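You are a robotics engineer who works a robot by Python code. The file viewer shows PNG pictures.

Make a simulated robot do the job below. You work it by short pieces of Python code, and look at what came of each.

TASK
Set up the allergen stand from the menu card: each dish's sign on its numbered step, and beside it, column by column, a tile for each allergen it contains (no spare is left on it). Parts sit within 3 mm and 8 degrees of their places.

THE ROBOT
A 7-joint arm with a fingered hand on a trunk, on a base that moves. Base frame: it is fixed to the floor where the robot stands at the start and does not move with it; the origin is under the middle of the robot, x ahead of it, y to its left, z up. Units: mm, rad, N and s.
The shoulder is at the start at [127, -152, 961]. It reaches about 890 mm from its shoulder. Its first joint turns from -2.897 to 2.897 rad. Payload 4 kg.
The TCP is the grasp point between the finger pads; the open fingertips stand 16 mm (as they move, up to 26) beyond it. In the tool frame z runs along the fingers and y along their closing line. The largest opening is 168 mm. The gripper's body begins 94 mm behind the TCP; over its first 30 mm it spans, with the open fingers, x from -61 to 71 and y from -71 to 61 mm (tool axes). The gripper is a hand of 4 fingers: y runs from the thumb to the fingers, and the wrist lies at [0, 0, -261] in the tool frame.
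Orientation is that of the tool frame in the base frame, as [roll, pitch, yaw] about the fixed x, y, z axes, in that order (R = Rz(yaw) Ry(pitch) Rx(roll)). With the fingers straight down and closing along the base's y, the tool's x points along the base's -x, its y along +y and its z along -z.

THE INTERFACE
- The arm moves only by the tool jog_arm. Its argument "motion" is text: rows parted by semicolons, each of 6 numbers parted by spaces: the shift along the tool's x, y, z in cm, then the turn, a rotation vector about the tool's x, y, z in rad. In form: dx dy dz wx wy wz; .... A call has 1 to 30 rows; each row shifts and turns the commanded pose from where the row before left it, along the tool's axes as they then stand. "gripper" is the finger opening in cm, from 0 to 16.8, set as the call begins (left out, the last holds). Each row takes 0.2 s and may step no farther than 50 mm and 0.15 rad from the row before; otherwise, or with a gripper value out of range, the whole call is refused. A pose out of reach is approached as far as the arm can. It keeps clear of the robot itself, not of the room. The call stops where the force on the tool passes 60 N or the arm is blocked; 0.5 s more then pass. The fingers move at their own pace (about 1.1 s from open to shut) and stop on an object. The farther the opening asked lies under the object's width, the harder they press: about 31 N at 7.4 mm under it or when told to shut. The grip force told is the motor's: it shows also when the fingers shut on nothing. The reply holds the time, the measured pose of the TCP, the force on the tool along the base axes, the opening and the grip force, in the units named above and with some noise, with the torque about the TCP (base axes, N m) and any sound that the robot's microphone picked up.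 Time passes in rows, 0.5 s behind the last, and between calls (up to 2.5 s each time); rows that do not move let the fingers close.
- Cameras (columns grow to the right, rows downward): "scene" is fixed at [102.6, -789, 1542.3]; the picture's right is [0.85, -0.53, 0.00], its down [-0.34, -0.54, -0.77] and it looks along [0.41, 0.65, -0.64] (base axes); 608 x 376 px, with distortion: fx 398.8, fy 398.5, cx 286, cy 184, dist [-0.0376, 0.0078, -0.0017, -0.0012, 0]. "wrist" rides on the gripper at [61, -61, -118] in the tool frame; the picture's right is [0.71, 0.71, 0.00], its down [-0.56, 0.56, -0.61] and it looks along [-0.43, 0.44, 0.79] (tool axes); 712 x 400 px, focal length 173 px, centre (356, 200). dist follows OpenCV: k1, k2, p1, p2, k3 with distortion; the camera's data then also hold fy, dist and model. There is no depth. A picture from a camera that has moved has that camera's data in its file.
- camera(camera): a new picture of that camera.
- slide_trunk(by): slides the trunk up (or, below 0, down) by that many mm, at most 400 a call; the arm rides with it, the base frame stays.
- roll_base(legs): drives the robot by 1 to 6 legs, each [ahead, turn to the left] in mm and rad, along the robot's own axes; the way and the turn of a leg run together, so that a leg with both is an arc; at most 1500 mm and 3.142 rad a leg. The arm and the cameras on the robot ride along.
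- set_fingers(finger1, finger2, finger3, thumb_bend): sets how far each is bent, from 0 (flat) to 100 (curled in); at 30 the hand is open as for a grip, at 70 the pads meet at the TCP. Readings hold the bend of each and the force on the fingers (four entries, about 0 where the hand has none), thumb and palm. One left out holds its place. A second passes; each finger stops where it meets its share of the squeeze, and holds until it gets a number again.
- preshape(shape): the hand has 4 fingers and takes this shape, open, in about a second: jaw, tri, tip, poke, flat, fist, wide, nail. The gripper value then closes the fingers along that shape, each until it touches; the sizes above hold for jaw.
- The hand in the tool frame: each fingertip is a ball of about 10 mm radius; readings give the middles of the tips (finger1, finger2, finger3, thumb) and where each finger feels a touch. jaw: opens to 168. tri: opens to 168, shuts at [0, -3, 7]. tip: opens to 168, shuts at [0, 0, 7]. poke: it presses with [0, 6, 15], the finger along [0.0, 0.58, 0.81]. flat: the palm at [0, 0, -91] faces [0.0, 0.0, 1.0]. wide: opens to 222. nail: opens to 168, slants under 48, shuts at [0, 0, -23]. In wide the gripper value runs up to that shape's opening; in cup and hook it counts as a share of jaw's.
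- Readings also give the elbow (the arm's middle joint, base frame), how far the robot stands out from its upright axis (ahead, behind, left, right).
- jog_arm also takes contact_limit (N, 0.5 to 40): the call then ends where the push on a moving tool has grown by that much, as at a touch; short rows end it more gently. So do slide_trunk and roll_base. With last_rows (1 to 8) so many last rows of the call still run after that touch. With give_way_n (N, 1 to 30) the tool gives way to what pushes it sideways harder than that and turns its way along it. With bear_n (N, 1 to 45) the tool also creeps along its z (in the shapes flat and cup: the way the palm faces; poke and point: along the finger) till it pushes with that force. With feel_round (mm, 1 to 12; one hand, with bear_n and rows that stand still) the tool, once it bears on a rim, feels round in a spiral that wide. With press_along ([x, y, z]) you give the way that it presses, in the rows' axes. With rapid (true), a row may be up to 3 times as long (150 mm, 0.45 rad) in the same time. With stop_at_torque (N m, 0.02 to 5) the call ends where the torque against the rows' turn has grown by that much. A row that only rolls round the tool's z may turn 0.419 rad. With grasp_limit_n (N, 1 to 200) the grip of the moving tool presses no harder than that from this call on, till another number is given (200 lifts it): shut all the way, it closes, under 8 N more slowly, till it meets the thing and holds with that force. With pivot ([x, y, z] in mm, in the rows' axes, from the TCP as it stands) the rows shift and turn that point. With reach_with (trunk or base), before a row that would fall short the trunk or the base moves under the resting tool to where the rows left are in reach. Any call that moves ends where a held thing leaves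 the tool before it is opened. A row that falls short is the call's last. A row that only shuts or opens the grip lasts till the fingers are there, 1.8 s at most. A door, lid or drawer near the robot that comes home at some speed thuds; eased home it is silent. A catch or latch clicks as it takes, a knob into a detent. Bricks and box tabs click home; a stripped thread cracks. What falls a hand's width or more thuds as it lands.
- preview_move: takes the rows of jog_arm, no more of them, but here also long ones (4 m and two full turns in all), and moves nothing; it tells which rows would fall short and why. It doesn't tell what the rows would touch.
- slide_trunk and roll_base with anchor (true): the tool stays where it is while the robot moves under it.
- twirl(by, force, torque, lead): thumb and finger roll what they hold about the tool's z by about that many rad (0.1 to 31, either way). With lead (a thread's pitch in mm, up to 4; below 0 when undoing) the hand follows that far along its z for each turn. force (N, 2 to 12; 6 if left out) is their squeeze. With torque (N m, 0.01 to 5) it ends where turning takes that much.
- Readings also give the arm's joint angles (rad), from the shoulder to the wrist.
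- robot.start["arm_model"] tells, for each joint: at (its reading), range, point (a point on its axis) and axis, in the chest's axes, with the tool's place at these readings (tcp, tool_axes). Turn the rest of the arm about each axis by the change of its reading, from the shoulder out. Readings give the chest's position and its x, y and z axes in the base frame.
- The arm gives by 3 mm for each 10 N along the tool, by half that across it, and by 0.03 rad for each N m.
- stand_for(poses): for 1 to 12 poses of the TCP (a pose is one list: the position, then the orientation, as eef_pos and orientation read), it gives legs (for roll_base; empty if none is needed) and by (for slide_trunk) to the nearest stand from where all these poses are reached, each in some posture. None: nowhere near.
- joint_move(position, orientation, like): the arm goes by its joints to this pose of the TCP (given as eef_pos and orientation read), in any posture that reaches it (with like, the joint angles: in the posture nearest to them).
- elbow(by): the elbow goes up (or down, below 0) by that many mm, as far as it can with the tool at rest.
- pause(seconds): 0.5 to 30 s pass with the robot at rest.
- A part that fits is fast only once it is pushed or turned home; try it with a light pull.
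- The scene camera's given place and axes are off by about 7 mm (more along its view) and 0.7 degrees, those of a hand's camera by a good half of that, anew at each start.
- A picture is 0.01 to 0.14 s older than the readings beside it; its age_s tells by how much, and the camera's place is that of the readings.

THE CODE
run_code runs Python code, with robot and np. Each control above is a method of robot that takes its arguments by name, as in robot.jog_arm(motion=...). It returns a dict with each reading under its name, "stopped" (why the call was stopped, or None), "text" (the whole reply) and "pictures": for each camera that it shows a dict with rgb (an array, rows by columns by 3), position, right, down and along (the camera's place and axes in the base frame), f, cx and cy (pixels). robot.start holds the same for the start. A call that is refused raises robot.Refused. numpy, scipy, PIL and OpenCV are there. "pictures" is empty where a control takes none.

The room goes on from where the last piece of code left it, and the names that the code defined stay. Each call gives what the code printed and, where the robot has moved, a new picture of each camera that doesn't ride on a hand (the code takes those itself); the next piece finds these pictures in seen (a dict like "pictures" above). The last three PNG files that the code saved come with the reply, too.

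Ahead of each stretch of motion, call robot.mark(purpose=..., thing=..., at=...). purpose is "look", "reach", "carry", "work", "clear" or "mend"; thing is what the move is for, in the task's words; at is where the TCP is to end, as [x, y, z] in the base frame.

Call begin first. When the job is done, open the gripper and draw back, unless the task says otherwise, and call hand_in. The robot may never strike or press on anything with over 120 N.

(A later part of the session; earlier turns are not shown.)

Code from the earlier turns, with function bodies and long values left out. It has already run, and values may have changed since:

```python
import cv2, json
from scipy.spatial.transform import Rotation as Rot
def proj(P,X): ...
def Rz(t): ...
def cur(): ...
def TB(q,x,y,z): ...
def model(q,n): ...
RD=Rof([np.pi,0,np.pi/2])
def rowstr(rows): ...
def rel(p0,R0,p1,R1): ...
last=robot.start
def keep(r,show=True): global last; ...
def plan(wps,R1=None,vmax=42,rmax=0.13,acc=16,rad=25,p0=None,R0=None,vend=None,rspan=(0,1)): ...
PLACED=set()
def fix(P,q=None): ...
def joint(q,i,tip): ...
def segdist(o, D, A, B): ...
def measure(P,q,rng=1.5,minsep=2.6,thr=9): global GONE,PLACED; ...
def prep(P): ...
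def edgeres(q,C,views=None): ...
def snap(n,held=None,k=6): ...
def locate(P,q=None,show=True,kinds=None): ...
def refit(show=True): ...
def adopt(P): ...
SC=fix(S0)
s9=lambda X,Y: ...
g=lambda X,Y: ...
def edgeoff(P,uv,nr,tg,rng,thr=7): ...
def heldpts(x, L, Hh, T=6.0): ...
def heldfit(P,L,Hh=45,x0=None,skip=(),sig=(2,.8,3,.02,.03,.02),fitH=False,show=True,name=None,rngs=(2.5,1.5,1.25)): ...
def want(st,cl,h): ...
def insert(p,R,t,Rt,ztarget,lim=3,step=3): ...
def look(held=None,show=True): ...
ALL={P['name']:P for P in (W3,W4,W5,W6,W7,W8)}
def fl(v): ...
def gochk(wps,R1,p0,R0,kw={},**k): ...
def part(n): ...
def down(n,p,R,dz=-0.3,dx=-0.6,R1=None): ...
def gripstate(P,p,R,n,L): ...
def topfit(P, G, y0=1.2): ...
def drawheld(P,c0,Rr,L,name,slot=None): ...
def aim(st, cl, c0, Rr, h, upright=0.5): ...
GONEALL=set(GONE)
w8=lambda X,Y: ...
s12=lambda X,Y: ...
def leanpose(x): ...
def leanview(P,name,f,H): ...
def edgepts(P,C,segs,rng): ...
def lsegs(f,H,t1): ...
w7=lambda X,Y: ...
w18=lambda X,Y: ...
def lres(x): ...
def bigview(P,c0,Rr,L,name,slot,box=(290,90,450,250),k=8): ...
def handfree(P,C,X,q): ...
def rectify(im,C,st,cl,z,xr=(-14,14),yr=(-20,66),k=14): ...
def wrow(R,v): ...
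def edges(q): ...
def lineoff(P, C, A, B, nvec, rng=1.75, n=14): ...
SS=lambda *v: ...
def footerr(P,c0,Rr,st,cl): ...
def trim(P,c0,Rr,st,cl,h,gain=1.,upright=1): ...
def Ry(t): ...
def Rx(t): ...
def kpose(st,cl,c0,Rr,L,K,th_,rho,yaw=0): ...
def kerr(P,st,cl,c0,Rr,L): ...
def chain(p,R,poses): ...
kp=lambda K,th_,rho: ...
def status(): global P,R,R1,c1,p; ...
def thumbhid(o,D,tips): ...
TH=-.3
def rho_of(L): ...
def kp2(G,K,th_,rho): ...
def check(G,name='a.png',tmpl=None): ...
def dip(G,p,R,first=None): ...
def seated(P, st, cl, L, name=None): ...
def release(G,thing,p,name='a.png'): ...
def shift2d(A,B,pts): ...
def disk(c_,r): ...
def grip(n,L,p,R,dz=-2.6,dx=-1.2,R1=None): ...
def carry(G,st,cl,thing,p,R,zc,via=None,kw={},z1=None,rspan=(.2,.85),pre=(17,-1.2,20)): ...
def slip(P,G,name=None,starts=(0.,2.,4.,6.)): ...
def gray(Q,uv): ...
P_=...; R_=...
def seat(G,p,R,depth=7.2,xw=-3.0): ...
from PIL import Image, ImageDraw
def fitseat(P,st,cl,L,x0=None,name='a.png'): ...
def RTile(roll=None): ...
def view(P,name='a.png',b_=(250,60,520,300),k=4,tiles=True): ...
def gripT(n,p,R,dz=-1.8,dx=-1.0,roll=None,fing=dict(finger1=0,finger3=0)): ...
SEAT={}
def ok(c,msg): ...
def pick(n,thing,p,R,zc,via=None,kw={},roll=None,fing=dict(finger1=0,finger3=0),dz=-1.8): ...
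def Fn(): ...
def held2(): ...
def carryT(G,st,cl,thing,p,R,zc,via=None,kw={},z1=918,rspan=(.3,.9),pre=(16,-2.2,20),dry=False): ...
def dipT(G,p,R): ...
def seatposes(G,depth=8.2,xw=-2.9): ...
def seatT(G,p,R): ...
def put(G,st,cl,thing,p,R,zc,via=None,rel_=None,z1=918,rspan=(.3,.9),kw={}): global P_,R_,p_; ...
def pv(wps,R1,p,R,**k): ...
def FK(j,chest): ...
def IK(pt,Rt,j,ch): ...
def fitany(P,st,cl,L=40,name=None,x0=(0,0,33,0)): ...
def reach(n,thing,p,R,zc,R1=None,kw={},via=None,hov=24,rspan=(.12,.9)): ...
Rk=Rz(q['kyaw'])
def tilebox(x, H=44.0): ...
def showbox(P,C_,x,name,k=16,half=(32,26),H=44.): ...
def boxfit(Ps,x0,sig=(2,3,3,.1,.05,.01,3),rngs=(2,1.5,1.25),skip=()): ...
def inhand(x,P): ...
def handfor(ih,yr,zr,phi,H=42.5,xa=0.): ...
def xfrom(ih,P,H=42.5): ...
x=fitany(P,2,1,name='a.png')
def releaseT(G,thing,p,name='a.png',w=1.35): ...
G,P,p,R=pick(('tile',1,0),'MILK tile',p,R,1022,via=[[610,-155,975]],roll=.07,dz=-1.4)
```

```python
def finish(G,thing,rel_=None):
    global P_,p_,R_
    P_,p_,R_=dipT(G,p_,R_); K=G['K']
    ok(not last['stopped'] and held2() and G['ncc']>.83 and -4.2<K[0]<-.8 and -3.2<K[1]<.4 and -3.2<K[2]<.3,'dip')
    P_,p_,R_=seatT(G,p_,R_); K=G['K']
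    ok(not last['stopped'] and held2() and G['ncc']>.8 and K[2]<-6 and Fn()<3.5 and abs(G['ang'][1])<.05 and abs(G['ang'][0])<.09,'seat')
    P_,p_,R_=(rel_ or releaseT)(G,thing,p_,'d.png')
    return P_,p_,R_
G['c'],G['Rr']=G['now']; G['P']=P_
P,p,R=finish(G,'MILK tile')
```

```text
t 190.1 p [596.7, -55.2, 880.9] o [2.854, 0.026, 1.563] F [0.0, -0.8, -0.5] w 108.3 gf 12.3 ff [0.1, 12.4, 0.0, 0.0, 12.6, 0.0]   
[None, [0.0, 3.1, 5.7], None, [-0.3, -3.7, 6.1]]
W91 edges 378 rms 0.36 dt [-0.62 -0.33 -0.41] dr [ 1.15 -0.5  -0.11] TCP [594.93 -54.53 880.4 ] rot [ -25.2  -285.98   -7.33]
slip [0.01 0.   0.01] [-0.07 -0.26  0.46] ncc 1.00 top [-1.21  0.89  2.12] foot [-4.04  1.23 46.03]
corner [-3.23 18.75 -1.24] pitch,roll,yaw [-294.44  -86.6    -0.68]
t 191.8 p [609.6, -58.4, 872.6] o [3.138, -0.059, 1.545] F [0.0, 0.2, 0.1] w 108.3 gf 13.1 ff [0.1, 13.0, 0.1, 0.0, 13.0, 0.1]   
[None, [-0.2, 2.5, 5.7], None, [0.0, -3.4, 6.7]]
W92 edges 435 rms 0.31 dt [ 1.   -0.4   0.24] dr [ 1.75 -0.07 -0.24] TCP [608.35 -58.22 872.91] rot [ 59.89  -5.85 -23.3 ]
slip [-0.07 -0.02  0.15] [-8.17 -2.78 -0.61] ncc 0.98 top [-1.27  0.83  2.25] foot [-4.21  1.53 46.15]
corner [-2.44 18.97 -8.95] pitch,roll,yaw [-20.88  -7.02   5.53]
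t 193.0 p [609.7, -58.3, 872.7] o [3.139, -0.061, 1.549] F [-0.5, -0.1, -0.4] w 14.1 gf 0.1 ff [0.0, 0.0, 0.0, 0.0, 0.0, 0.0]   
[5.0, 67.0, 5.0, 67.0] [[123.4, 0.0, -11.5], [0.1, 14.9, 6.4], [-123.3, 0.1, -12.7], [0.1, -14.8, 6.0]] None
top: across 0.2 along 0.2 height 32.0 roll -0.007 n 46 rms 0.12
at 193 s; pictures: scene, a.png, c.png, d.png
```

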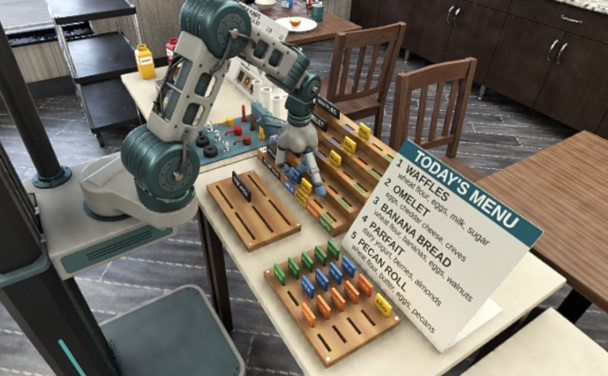

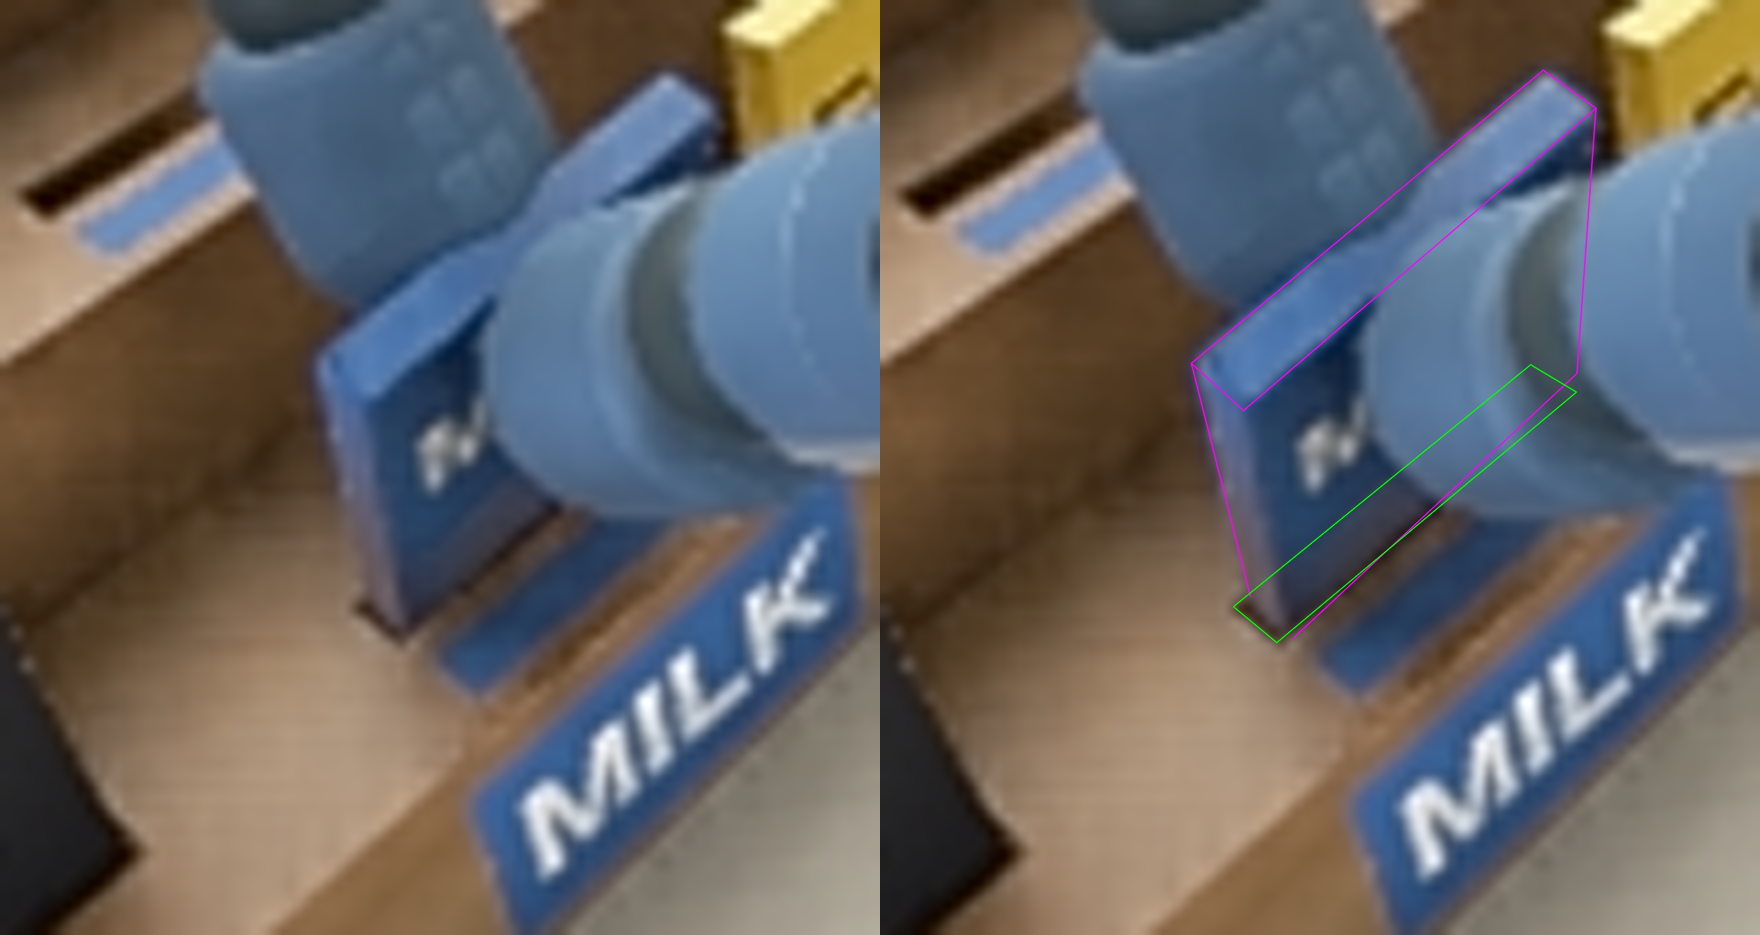

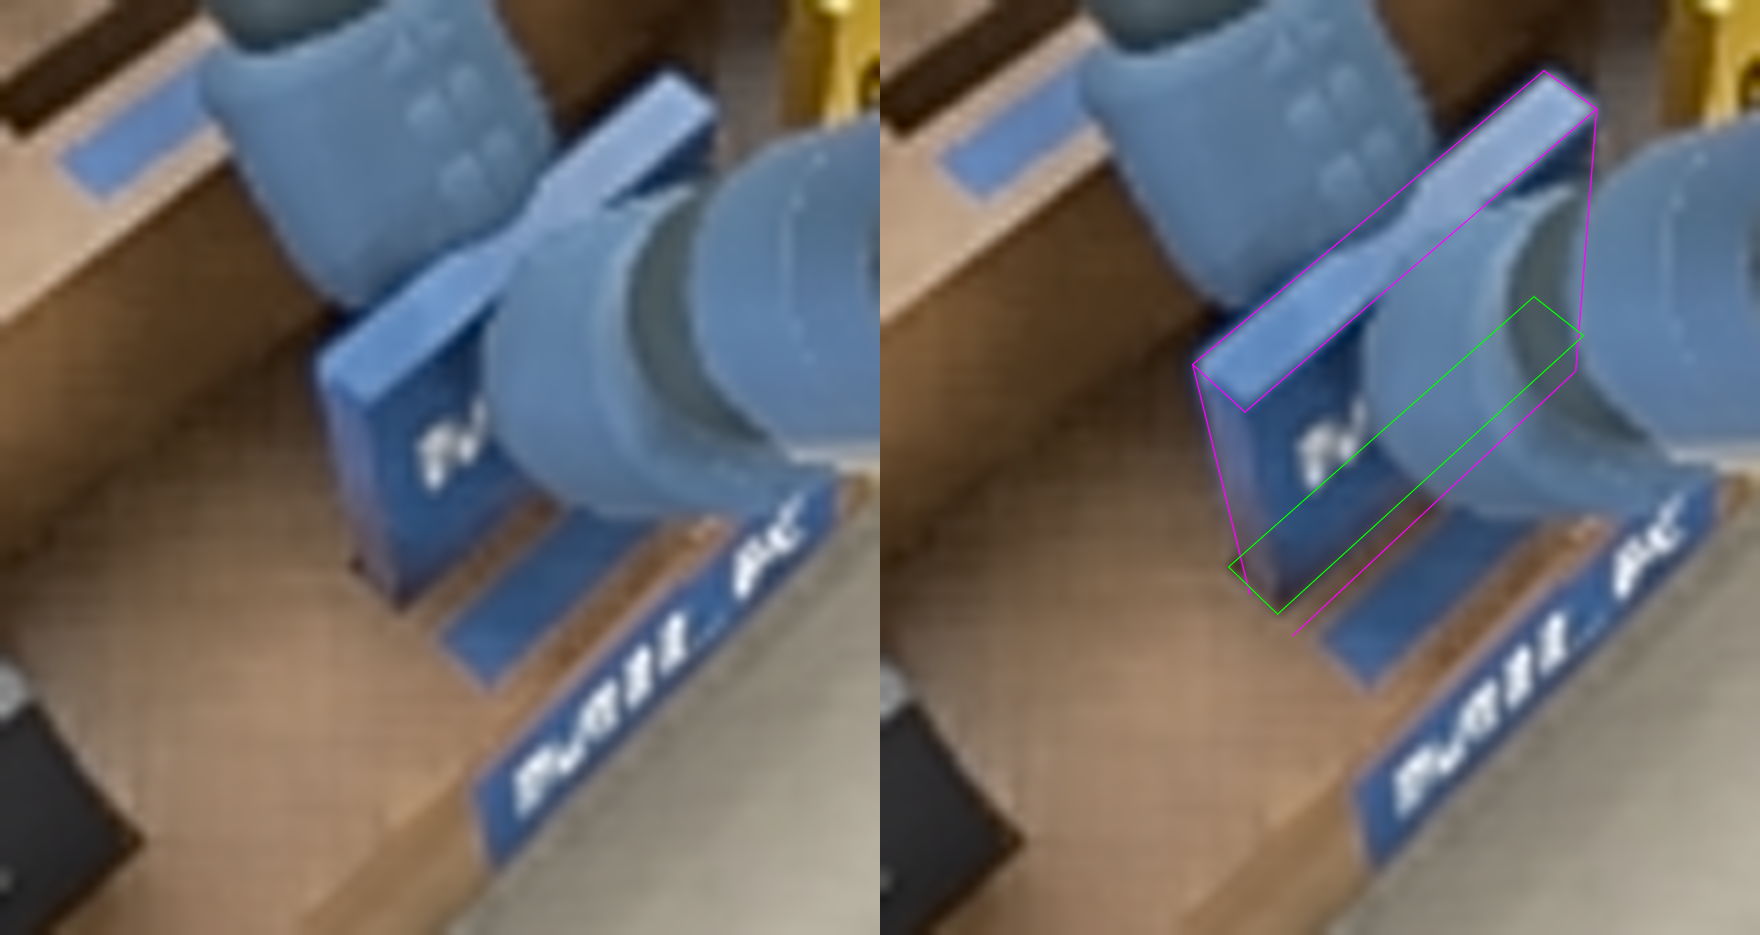

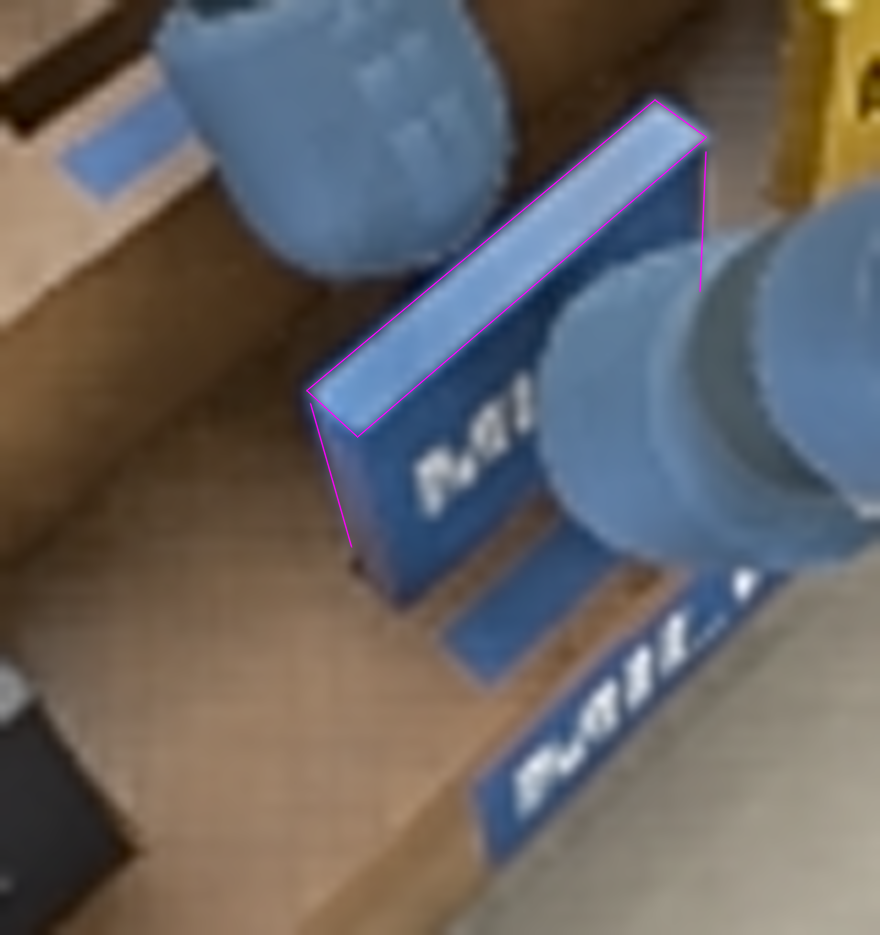

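```python
def carryT(G,st,cl,thing,p,R,zc,via=None,kw={},z1=918,rspan=(.3,.9),pre=(16,-2.2,20),dry=False):
    G['st'],G['cl']=st,cl; G.pop('now',None); rho=rho_of(40)
    t,Rt=kp2(G,(4.5,-2.2,7.5),TH,rho); t0,_=kp2(G,pre,TH,rho)
    wps=[[p[0],p[1],z1]]+(via or [])+[[t0[0]-2,t0[1],max(zc,t0[2]+10)],t0,t]
    rows=chain(p,R,[(p+[0,0,z],R) for z in (2.5,6.5,12)])+plan(wps,Rt,p0=p+[0,0,12],R0=R,rspan=rspan,vmax=42,acc=13,vend=8)
    if dry: return rows
    robot.mark(purpose='carry',thing=thing,at=fl(kp2(G,(-2.3,0,-8.2),-.01,0)[0]))
    tx=robot.preview_move(motion=rowstr(rows))['text']; ok(len(rows)<=30 and tx.startswith('every row'),tx)
    keep(robot.jog_arm(motion=rowstr(rows),**kw)); print(last['bend'],last.get('touch'))
    return check(G)
def put(G,st,cl,thing,p,R,zc,via=None,rel_=None,z1=918,rspan=(.3,.9),kw={}):
    global P_,p_,R_
    ok(held2(),'grip')
    P_,p_,R_=carryT(G,st,cl,thing,p,R,zc,via=via,z1=z1,rspan=rspan,kw=kw)
    ok(not last['stopped'] and held2() and G['ncc']>.85 and abs(G['now'][0][2]-G['c'][2])<1.2 and G['K'][2]>2,'carry')
    G['c'],G['Rr']=G['now']; G['P']=P_
    return finish(G,thing,rel_)
G,P,p,R=pick(('tile',1,1),'MILK tile',p,R,910,roll=.07,dz=-2.0)
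P,p,R=put(G,4,0,'MILK tile',p,R,938,z1=920)
```

```text
t 196.1 p [432.7, -376.0, 877.4] o [3.138, -0.069, 1.533] F [-0.5, 0.1, 0.7] w 12.9 gf 0.0 ff [0.1, 0.0, 0.0, 0.1, 0.0, 0.1]   
W94 edges 236 rms 0.29 dt [-0.45 -0.91 -0.2 ] dr [ 4.81 -1.48 -1.31] TCP [ 431.3  -374.74  877.11] rot [ 68.31  -7.22 -39.16]
t 197.3 p [428.1, -379.1, 851.9] o [-3.137, -0.074, 1.533] F [-0.3, 0.5, 0.4] w 12.9 gf 0.1 ff [0.1, 0.1, 0.0, 0.0, 0.0, 0.0]   
[5.0, 67.0, 5.0, 67.0] None
t 198.2 p [428.4, -378.9, 852.0] o [-3.137, -0.072, 1.533] F [1.2, 0.4, -1.2] w 3.2 gf 13.6 ff [0.0, 12.0, 0.1, 0.1, 11.2, 0.1]   
[7.0, 70.0, 7.0, 69.0] [None, [0.4, 3.0, 6.4], None, [-0.6, -2.3, 5.1]]
t 199.2 p [428.3, -378.9, 852.1] o [-3.137, -0.072, 1.533] F [0.6, -0.4, 0.7] w 107.8 gf 11.9 ff [0.1, 12.8, 0.0, 0.0, 12.0, 0.0]   
[7.0, 70.0, 7.0, 69.0] [[120.6, -0.1, -9.2], [-0.7, 9.8, 6.5], [-120.6, 0.0, -10.3], [-0.3, -9.9, 5.8]] [None, [0.3, 2.8, 6.8], None, [-0.1, -2.4, 5.0]]
W95 edges 216 rms 0.36 dt [ 0.49 -1.83  1.33] dr [ 4.55 -0.93 -0.73] TCP [ 427.78 -377.54  850.78] rot [ 71.42  -1.79 -39.26]
in slot: along -0.49 lean -1.95 mm yaw -0.003 top [ 0.55  0.6  -2.34] foot [-2.58  2.84 41.49] {'tn': 7, 'tf': 14, 'tl': 3, 'tr': 3, 'vr': 1}
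t 203.4 p [652.5, -57.5, 916.0] o [2.898, 0.016, 1.557] F [0.0, -0.1, 0.3] w 107.8 gf 12.4 ff [0.0, 12.2, 0.0, 0.0, 12.2, 0.1]   
[7.0, 70.0, 7.0, 69.0] [None, [0.3, 2.6, 5.5], None, [0.0, -3.2, 4.7]]
W96 edges 405 rms 0.34 dt [-0.62 -0.06  0.42] dr [ 0.72 -2.3  -0.11] TCP [650.82 -58.27 915.53] rot [ -16.58 -243.7   -11.81]
slip [-0.1  -0.04 -0.11] [14.83  1.28 -0.03] ncc 0.94 top [ 0.44  0.69 -2.46] foot [-2.63  2.28 41.4 ]
corner [ 5.74 18.2   8.05] pitch,roll,yaw [-280.29  -84.3    -0.86]
t 204.7 p [639.9, -57.7, 906.3] o [2.877, 0.027, 1.561] F [-0.2, 0.3, 0.8] w 107.8 gf 11.8 ff [0.0, 12.9, 0.0, 0.1, 11.9, 0.0]   
[None, [-0.2, 2.8, 6.9], None, [-0.1, -2.9, 4.7]]
W97 edges 380 rms 0.35 dt [-1.5   0.05  1.5 ] dr [-0.33 -1.72  0.01] TCP [640.31 -57.91 905.38] rot [ -27.33 -263.73   -3.97]
slip [ 0.2   0.08 -0.31] [-22.71   4.67   5.56] ncc 0.95 top [ 0.6   0.58 -2.75] foot [-2.28  3.14 41.08]
corner [-3.16 18.3  -1.49] pitch,roll,yaw [-323.36  -89.22   -1.72]
t 206.4 p [654.3, -59.7, 897.5] o [-3.094, -0.065, 1.543] F [0.9, -0.1, -0.9] w 107.9 gf 12.1 ff [0.0, 12.3, 0.1, 0.1, 12.2, 0.1]   
[None, [0.4, 3.2, 6.1], None, [0.3, -3.1, 4.9]]
W98 edges 432 rms 0.34 dt [-0.92  0.39 -0.22] dr [ 0.26 -1.49 -0.39] TCP [653.84 -59.56 897.56] rot [ 66.69  46.49 -27.48]
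slip [-0.02 -0.01  0.03] [-6.03  0.67  0.4 ] ncc 0.99 top [ 0.42  0.63 -2.43] foot [-2.63  2.48 41.43]
corner [-3.13 20.32 -9.44] pitch,roll,yaw [ 5.34 -3.23  3.38]
t 207.8 p [653.9, -59.5, 897.8] o [-3.099, -0.065, 1.543] F [-3.3, -0.4, 1.8] w 14.1 gf 0.0 ff [0.0, 2.2, 0.0, 0.1, 0.0, 0.0]   
[6.0, 69.0, 6.0, 67.0] [[122.2, 0.4, -10.8], [-0.2, 13.1, 5.4], [-122.2, -0.5, -10.6], [1.1, -15.0, 5.2]] [None, [0.3, 28.2, 2.2], None, None]
top: across 0.4 along -0.1 height 31.8 roll 0.002 n 56 rms 0.13
at 208 s; pictures: scene, a.png, c.png, d.png
```

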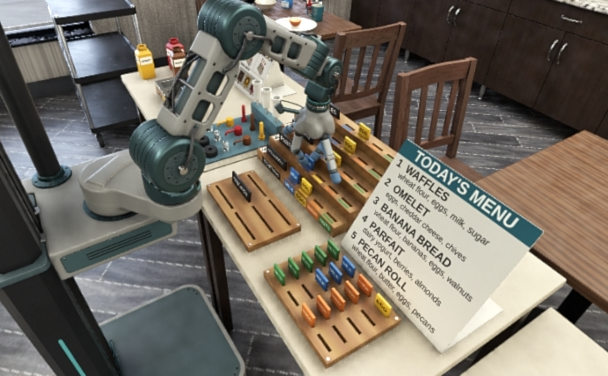

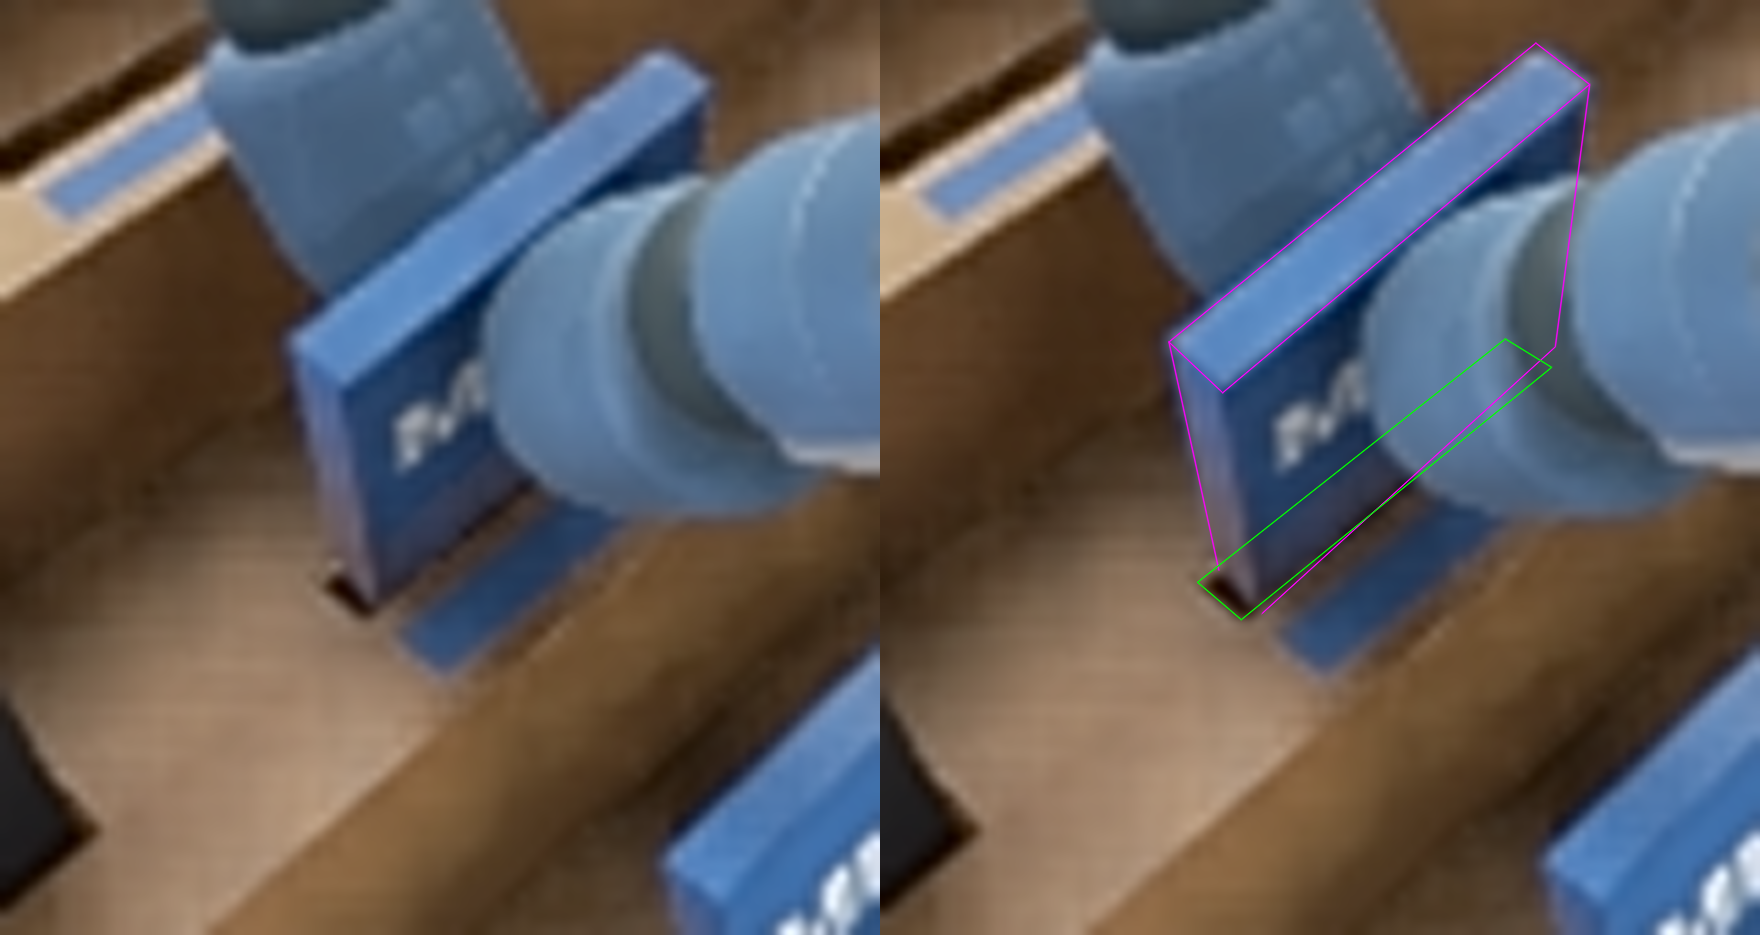

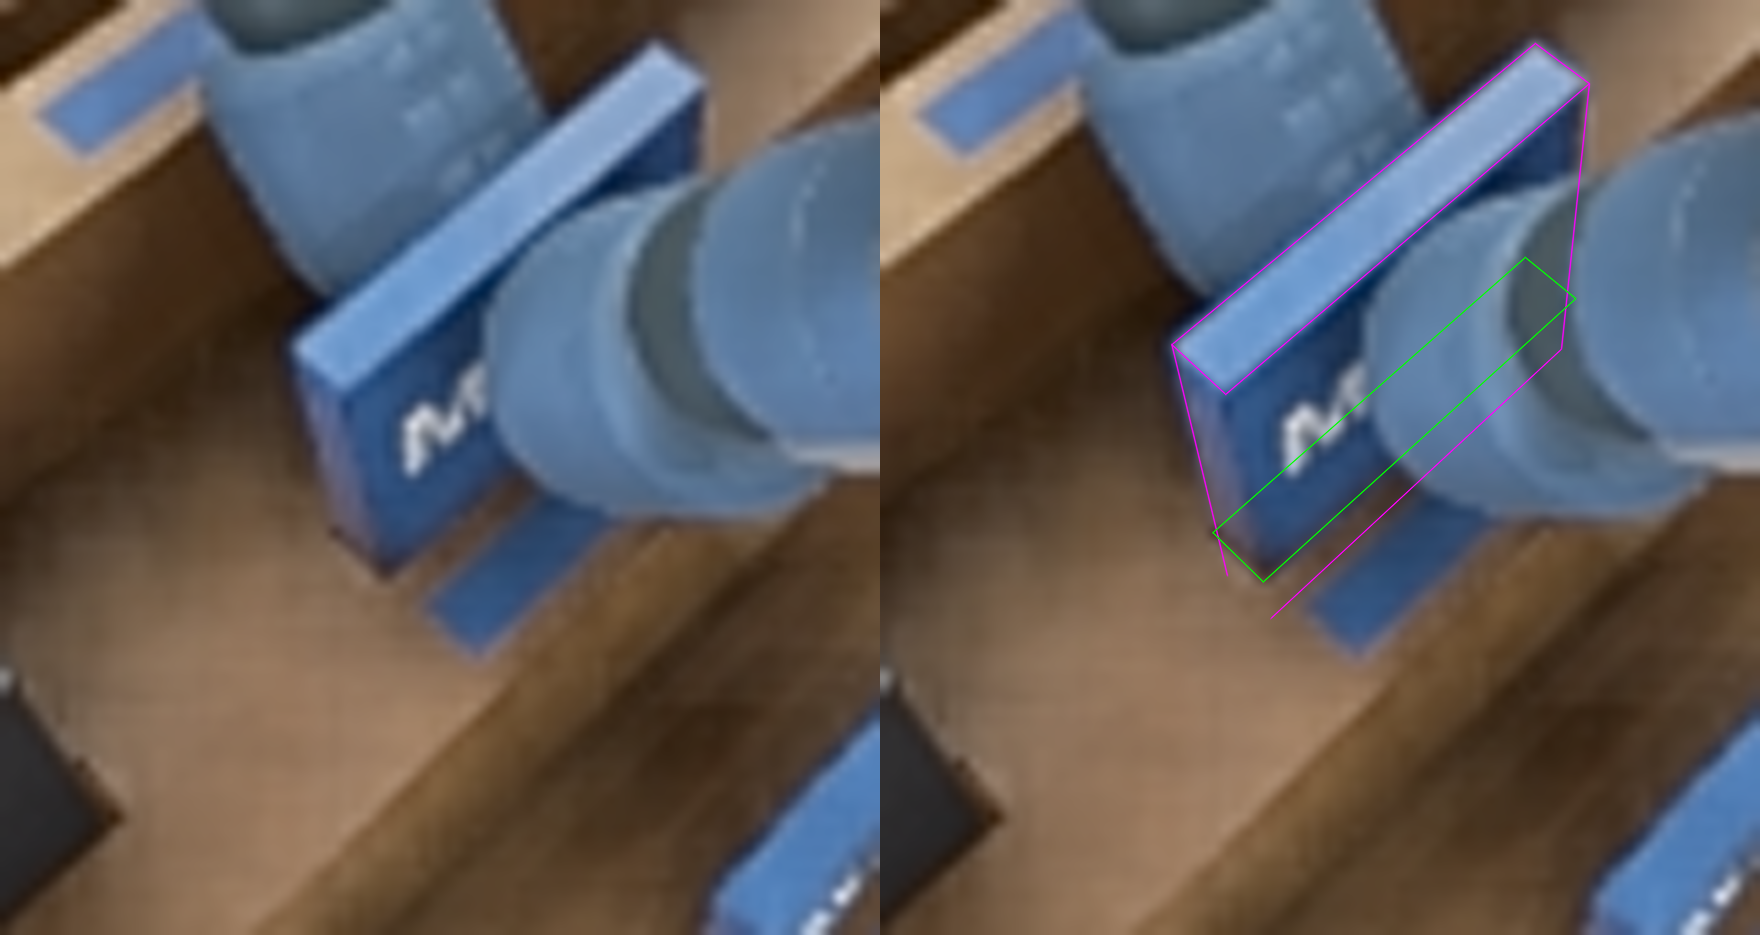

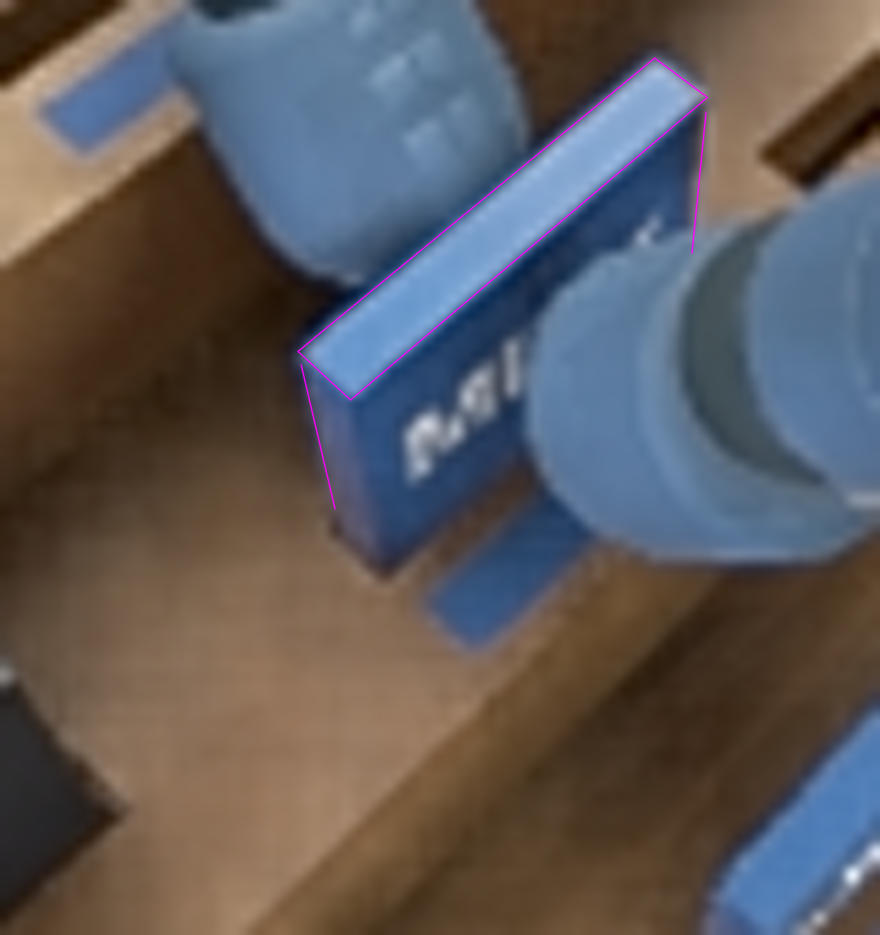

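```python
Pw=ALL['W87'] if 'W87' in ALL else P
def full(P,name,k=2.4,pts=None,C_=None):
    im=cv2.resize(np.clip((P['rgb']/255)**.8*255,0,255).astype(np.uint8),None,fx=k,fy=k,interpolation=cv2.INTER_CUBIC)
    if pts is not None:
        for uv in (proj(C_,np.array(pts))+.5)*k-.5:
            if abs(uv).max()<5000: cv2.circle(im,(int(uv[0]),int(uv[1])),3,(255,0,255),-1,cv2.LINE_AA)
    Image.fromarray(im).save(name)
edge=[[580+(z-799)*.648,-297-(z-799)*6/256,z] for z in range(799,1056,16)]
full(ALL['W62'],'a.png',pts=edge,C_=fix(ALL['W62'],ALL['W62']['q'])); full(ALL['W81'],'b.png',pts=edge,C_=fix(ALL['W81'],ALL['W81']['q'])); full(ALL['W94'],'c.png',pts=edge,C_=fix(ALL['W94'],ALL['W94']['q']))
```

```text
at 208 s; pictures: a.png, b.png, c.png
```

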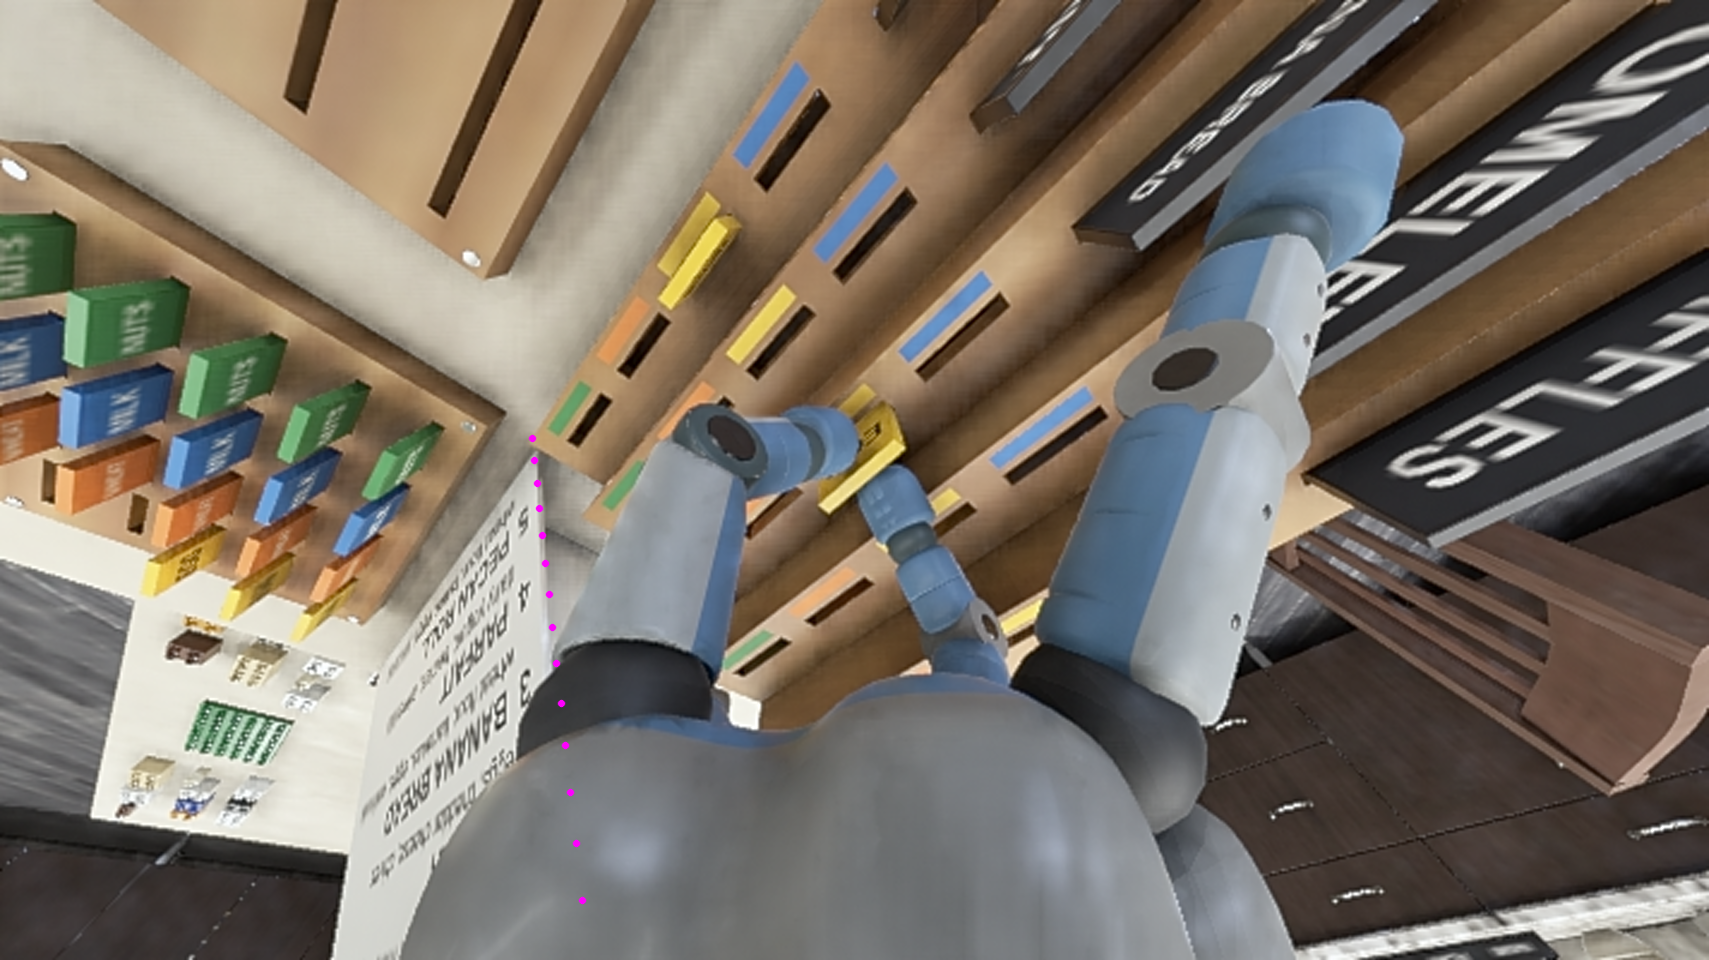

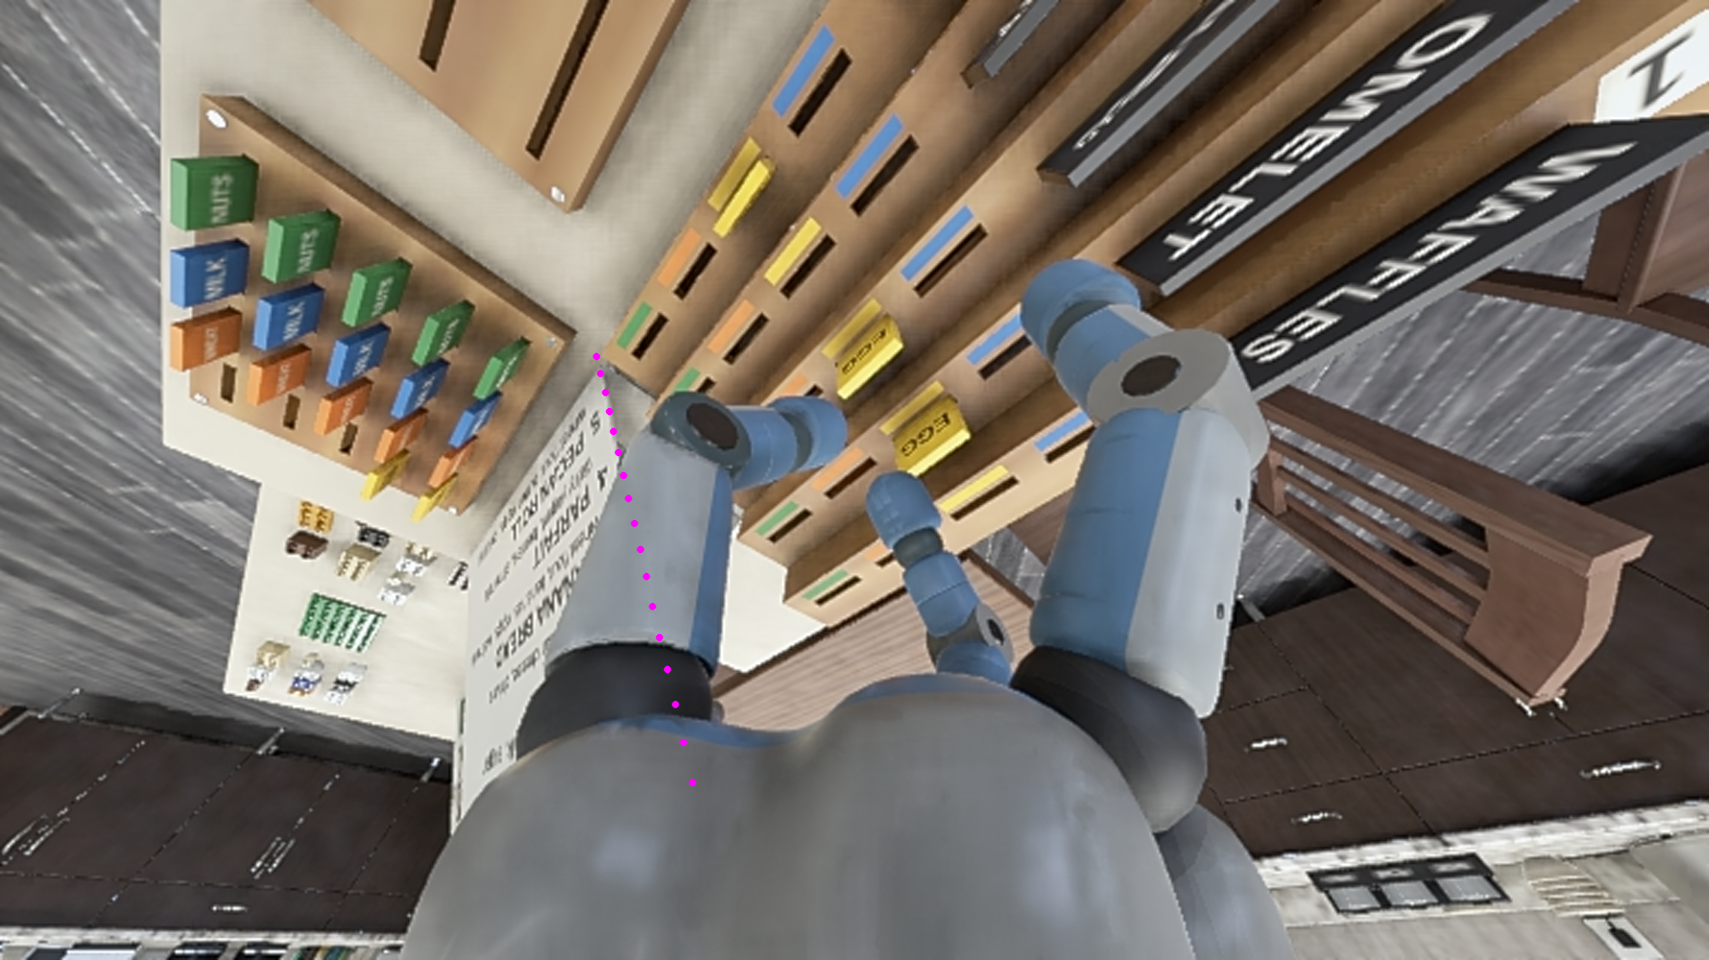

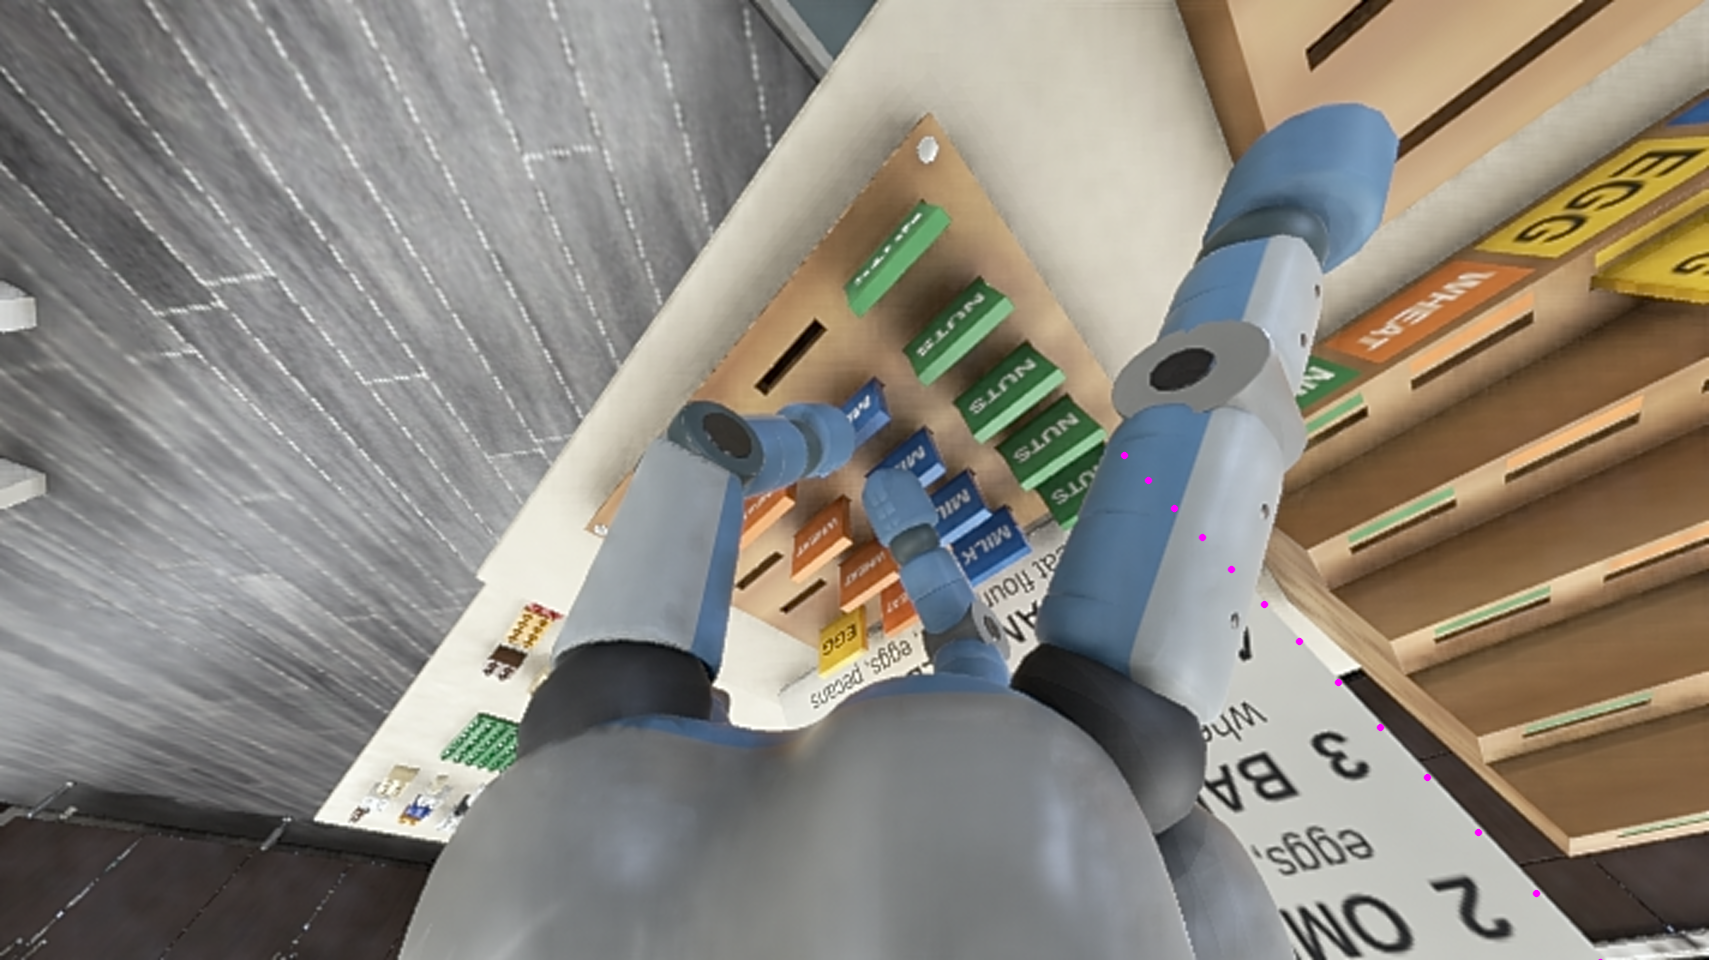

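```python
q=cur(); print({k:round(float(v),2) for k,v in q.items() if k[0] in 'fk'})
BT=np.array([[0,129,-17],[5,123.5,-12],[14,113,-4.5],[24,102,2.9],[27,97.3,5],[30,94,7],[41,71,7],[45,62,7],[65,20,6],[70,10,6]])
DIRS=np.array([[1,0,0],[0,1,0],[-1,0,0],[0,-1,0.]])
def tipof(i,b): return DIRS[i]*np.interp(b,BT[:,0],BT[:,1])+[0,0,np.interp(b,BT[:,0],BT[:,2])]
for b in (5,27,36,45,55,60,67): print(b,tipof(0,b),joint(q,0,tipof(0,b)))
def handsph(bends):
    S=[];N=[]
    for i,b in enumerate(bends):
        t=tipof(i,b); J=joint(q,i,t); B=DIRS[i]*q['fr0']+[0,0,q['fz0']]
        for f in np.linspace(0,1,13): S.append([*(t+f*(J-t)),10 if f<.8 else 11.5]); N.append('f%d d'%i)
        for f in np.linspace(0,1,10): S.append([*(J+f*(B-J)),11.5]); N.append('f%d p'%i)
    for z in (-100,-112,-124,-140,-160,-190,-220):
        for a in np.arange(0,6.28,.3): S.append([51*np.cos(a),51*np.sin(a),z,11]); N.append('palm')
    S.append([61,-61,-125,18]); N.append('cam')
    return np.array(S),N
cu=np.array([.648,0,1.]); cu/=np.linalg.norm(cu); c0_=np.array([580.,-297,799]); cv_=np.array([0,-1.,0]); cn=np.cross(cu,cv_)
def carddist(X):
    D=X-c0_; a=D@cu; b=D@cv_-np.clip(a,0,305)*6/305; c=D@cn
    return np.sqrt((a-np.clip(a,0,305))**2+(b-np.clip(b,0,325))**2+np.maximum(np.abs(c-1)-1,0)**2)
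def obst(skip=()):
    O=[]; Rk=Rz(q['kyaw'])
    for st in range(1,6):
        c=model(q,('slot',st,0,0)); O.append((f'step{st}',c+Rk@[4.5+100,(q['kly']+q['kry'])/2,-50],Rk,np.array([122.5 if st>1 else 122.5,(q['kly']-q['kry'])/2,50])) if st>1 else ('step1',c+Rk@[4.5,(q['kly']+q['kry'])/2,-50],Rk,np.array([22.5,(q['kly']-q['kry'])/2,50])))
    for st,cl in PLACED:
        if (st,cl) not in skip: O.append((f'placed{st},{cl}',model(q,('slot',st,cl,0))+[0,0,16.5],Rk,np.array([3.5,55 if cl<0 else 20.5,16.5])))
    for c in range(4):
        for r in range(5):
            n=('tile',c,r)
            if n not in GONEALL and n not in skip: t,yaw=part(n); O.append((f'rack{c},{r}',t-[0,0,16.5],Rz(yaw),np.array([3.5,20.5,16.5])))
    O.append(('board',TB(q,0,0,-9),Rz(q['tyaw']),np.array([100,128,9])))
    return O
def clear(poses,bends,held=None,skip=(),top=5,ign=('f1 d','f3 d'),mid=True):
    # smallest gaps along a list of poses; bends: one tuple or one for each pose
    O=obst(skip); best={}
    if mid:
        PP=[];BB=[]
        for i in range(len(poses)):
            b=bends if np.isscalar(bends[0]) else bends[i]
            if i:
                for f in (.25,.5,.75): PP.append((poses[i-1][0]*(1-f)+poses[i][0]*f,poses[i][1],i)); BB.append(b)
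            PP.append((*poses[i],i)); BB.append(b)
    for (pp,Rr,i),b in zip(PP,BB):
        S,N=handsph(b)
        if held is not None:
            H=[[*(held[0]+held[1]@[x,0,z]),3] for x in np.linspace(-17,17,5) for z in (3,15,28,42)]; S=np.vstack([S,H]); N=N+['tile']*len(H)
        X=pp+S[:,:3]@Rr.T; ds={'card':carddist(X)-S[:,3]}
        for nm,c,Rb,h in O: ds[nm]=np.linalg.norm(np.maximum(np.abs((X-c)@Rb)-h,0),axis=1)-S[:,3]
        for nm,d in ds.items():
            for part_ in set(N):
                m=d[[k==part_ for k in N]].min()
                if m<25 and m<best.get((nm,part_),(99,))[0]: best[(nm,part_)]=(m,i)
    return [(k,round(float(v[0]),1),v[1]) for k,v in sorted(best.items(),key=lambda kv:kv[1][0])][:top]
def rowposes(p,R,rows):
    out=[]
    for r in rows:
        r=np.array(r,float); p=p+R@(r[:3]*SC); R=R@Rot.from_rotvec(r[3:]).as_matrix(); out.append((p,R))
    return out
r_=rel(np.zeros(3),np.eye(3),np.array([10.,0,0]),np.eye(3)); SC=10/r_[0]; print(r_,SC)
print(clear([(p,R)],(6,69,6,67),top=12))
```

```text
{'kx': 609.44, 'ky': -58.67, 'kyaw': -0.02, 'kz': 835.34, 'kdx': 44.99, 'kdz': 30.04, 'kpy': 58.03, 'ksy': 105.04, 'ksl': 110.94, 'ktl': 41.09, 'kny': 178.03, 'knx': 0.19, 'kfx': -18.05, 'kry': -209.79, 'kly': 194.82, 'ksw': 6.69, 'kbt': 14.0, 'klx': -10.67, 'klw': 7.02, 'kll': 39.73, 'fr0': 41.65, 'fz0': -104.61, 'fL1': 63.93, 'fL2': 60.03, 'fw': 9.73, 'fwt': 10.02, 'knw': 24.31, 'knl': 24.29}
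5 [123.5   0.  -12. ] [ 87.47   0.   -60.02]
27 [97.3  0.   5. ] [ 77.51   0.   -51.68]
36 [81.45  0.    7.  ] [ 79.38   0.   -53.  ]
45 [62.  0.  7.] [ 76.77   0.   -51.19]
55 [41.   0.   6.5] [ 68.78   0.   -46.72]
60 [30.5   0.    6.25] [ 62.88   0.   -44.3 ]
67 [16.  0.  6.] [ 52.56   0.   -41.62]
[1. 0. 0. 0. 0. 0.] 10.0
[(('placed4,0', 'f1 d'), -2.8, 0), (('step3', 'f1 d'), -0.3, 0), (('placed4,0', 'f3 d'), 3.8, 0), (('placed4,-1', 'f0 d'), 8.7, 0), (('step2', 'f1 p'), 13.1, 0), (('step2', 'f1 d'), 13.1, 0), (('step4', 'f1 d'), 16.0, 0), (('step4', 'f3 d'), 17.3, 0), (('step3', 'f2 d'), 18.6, 0), (('placed3,1', 'f1 d'), 24.2, 0), (('placed5,0', 'f3 d'), 24.3, 0), (('step3', 'f0 d'), 24.6, 0)]
at 208 s; pictures: none, as the robot has not moved
```

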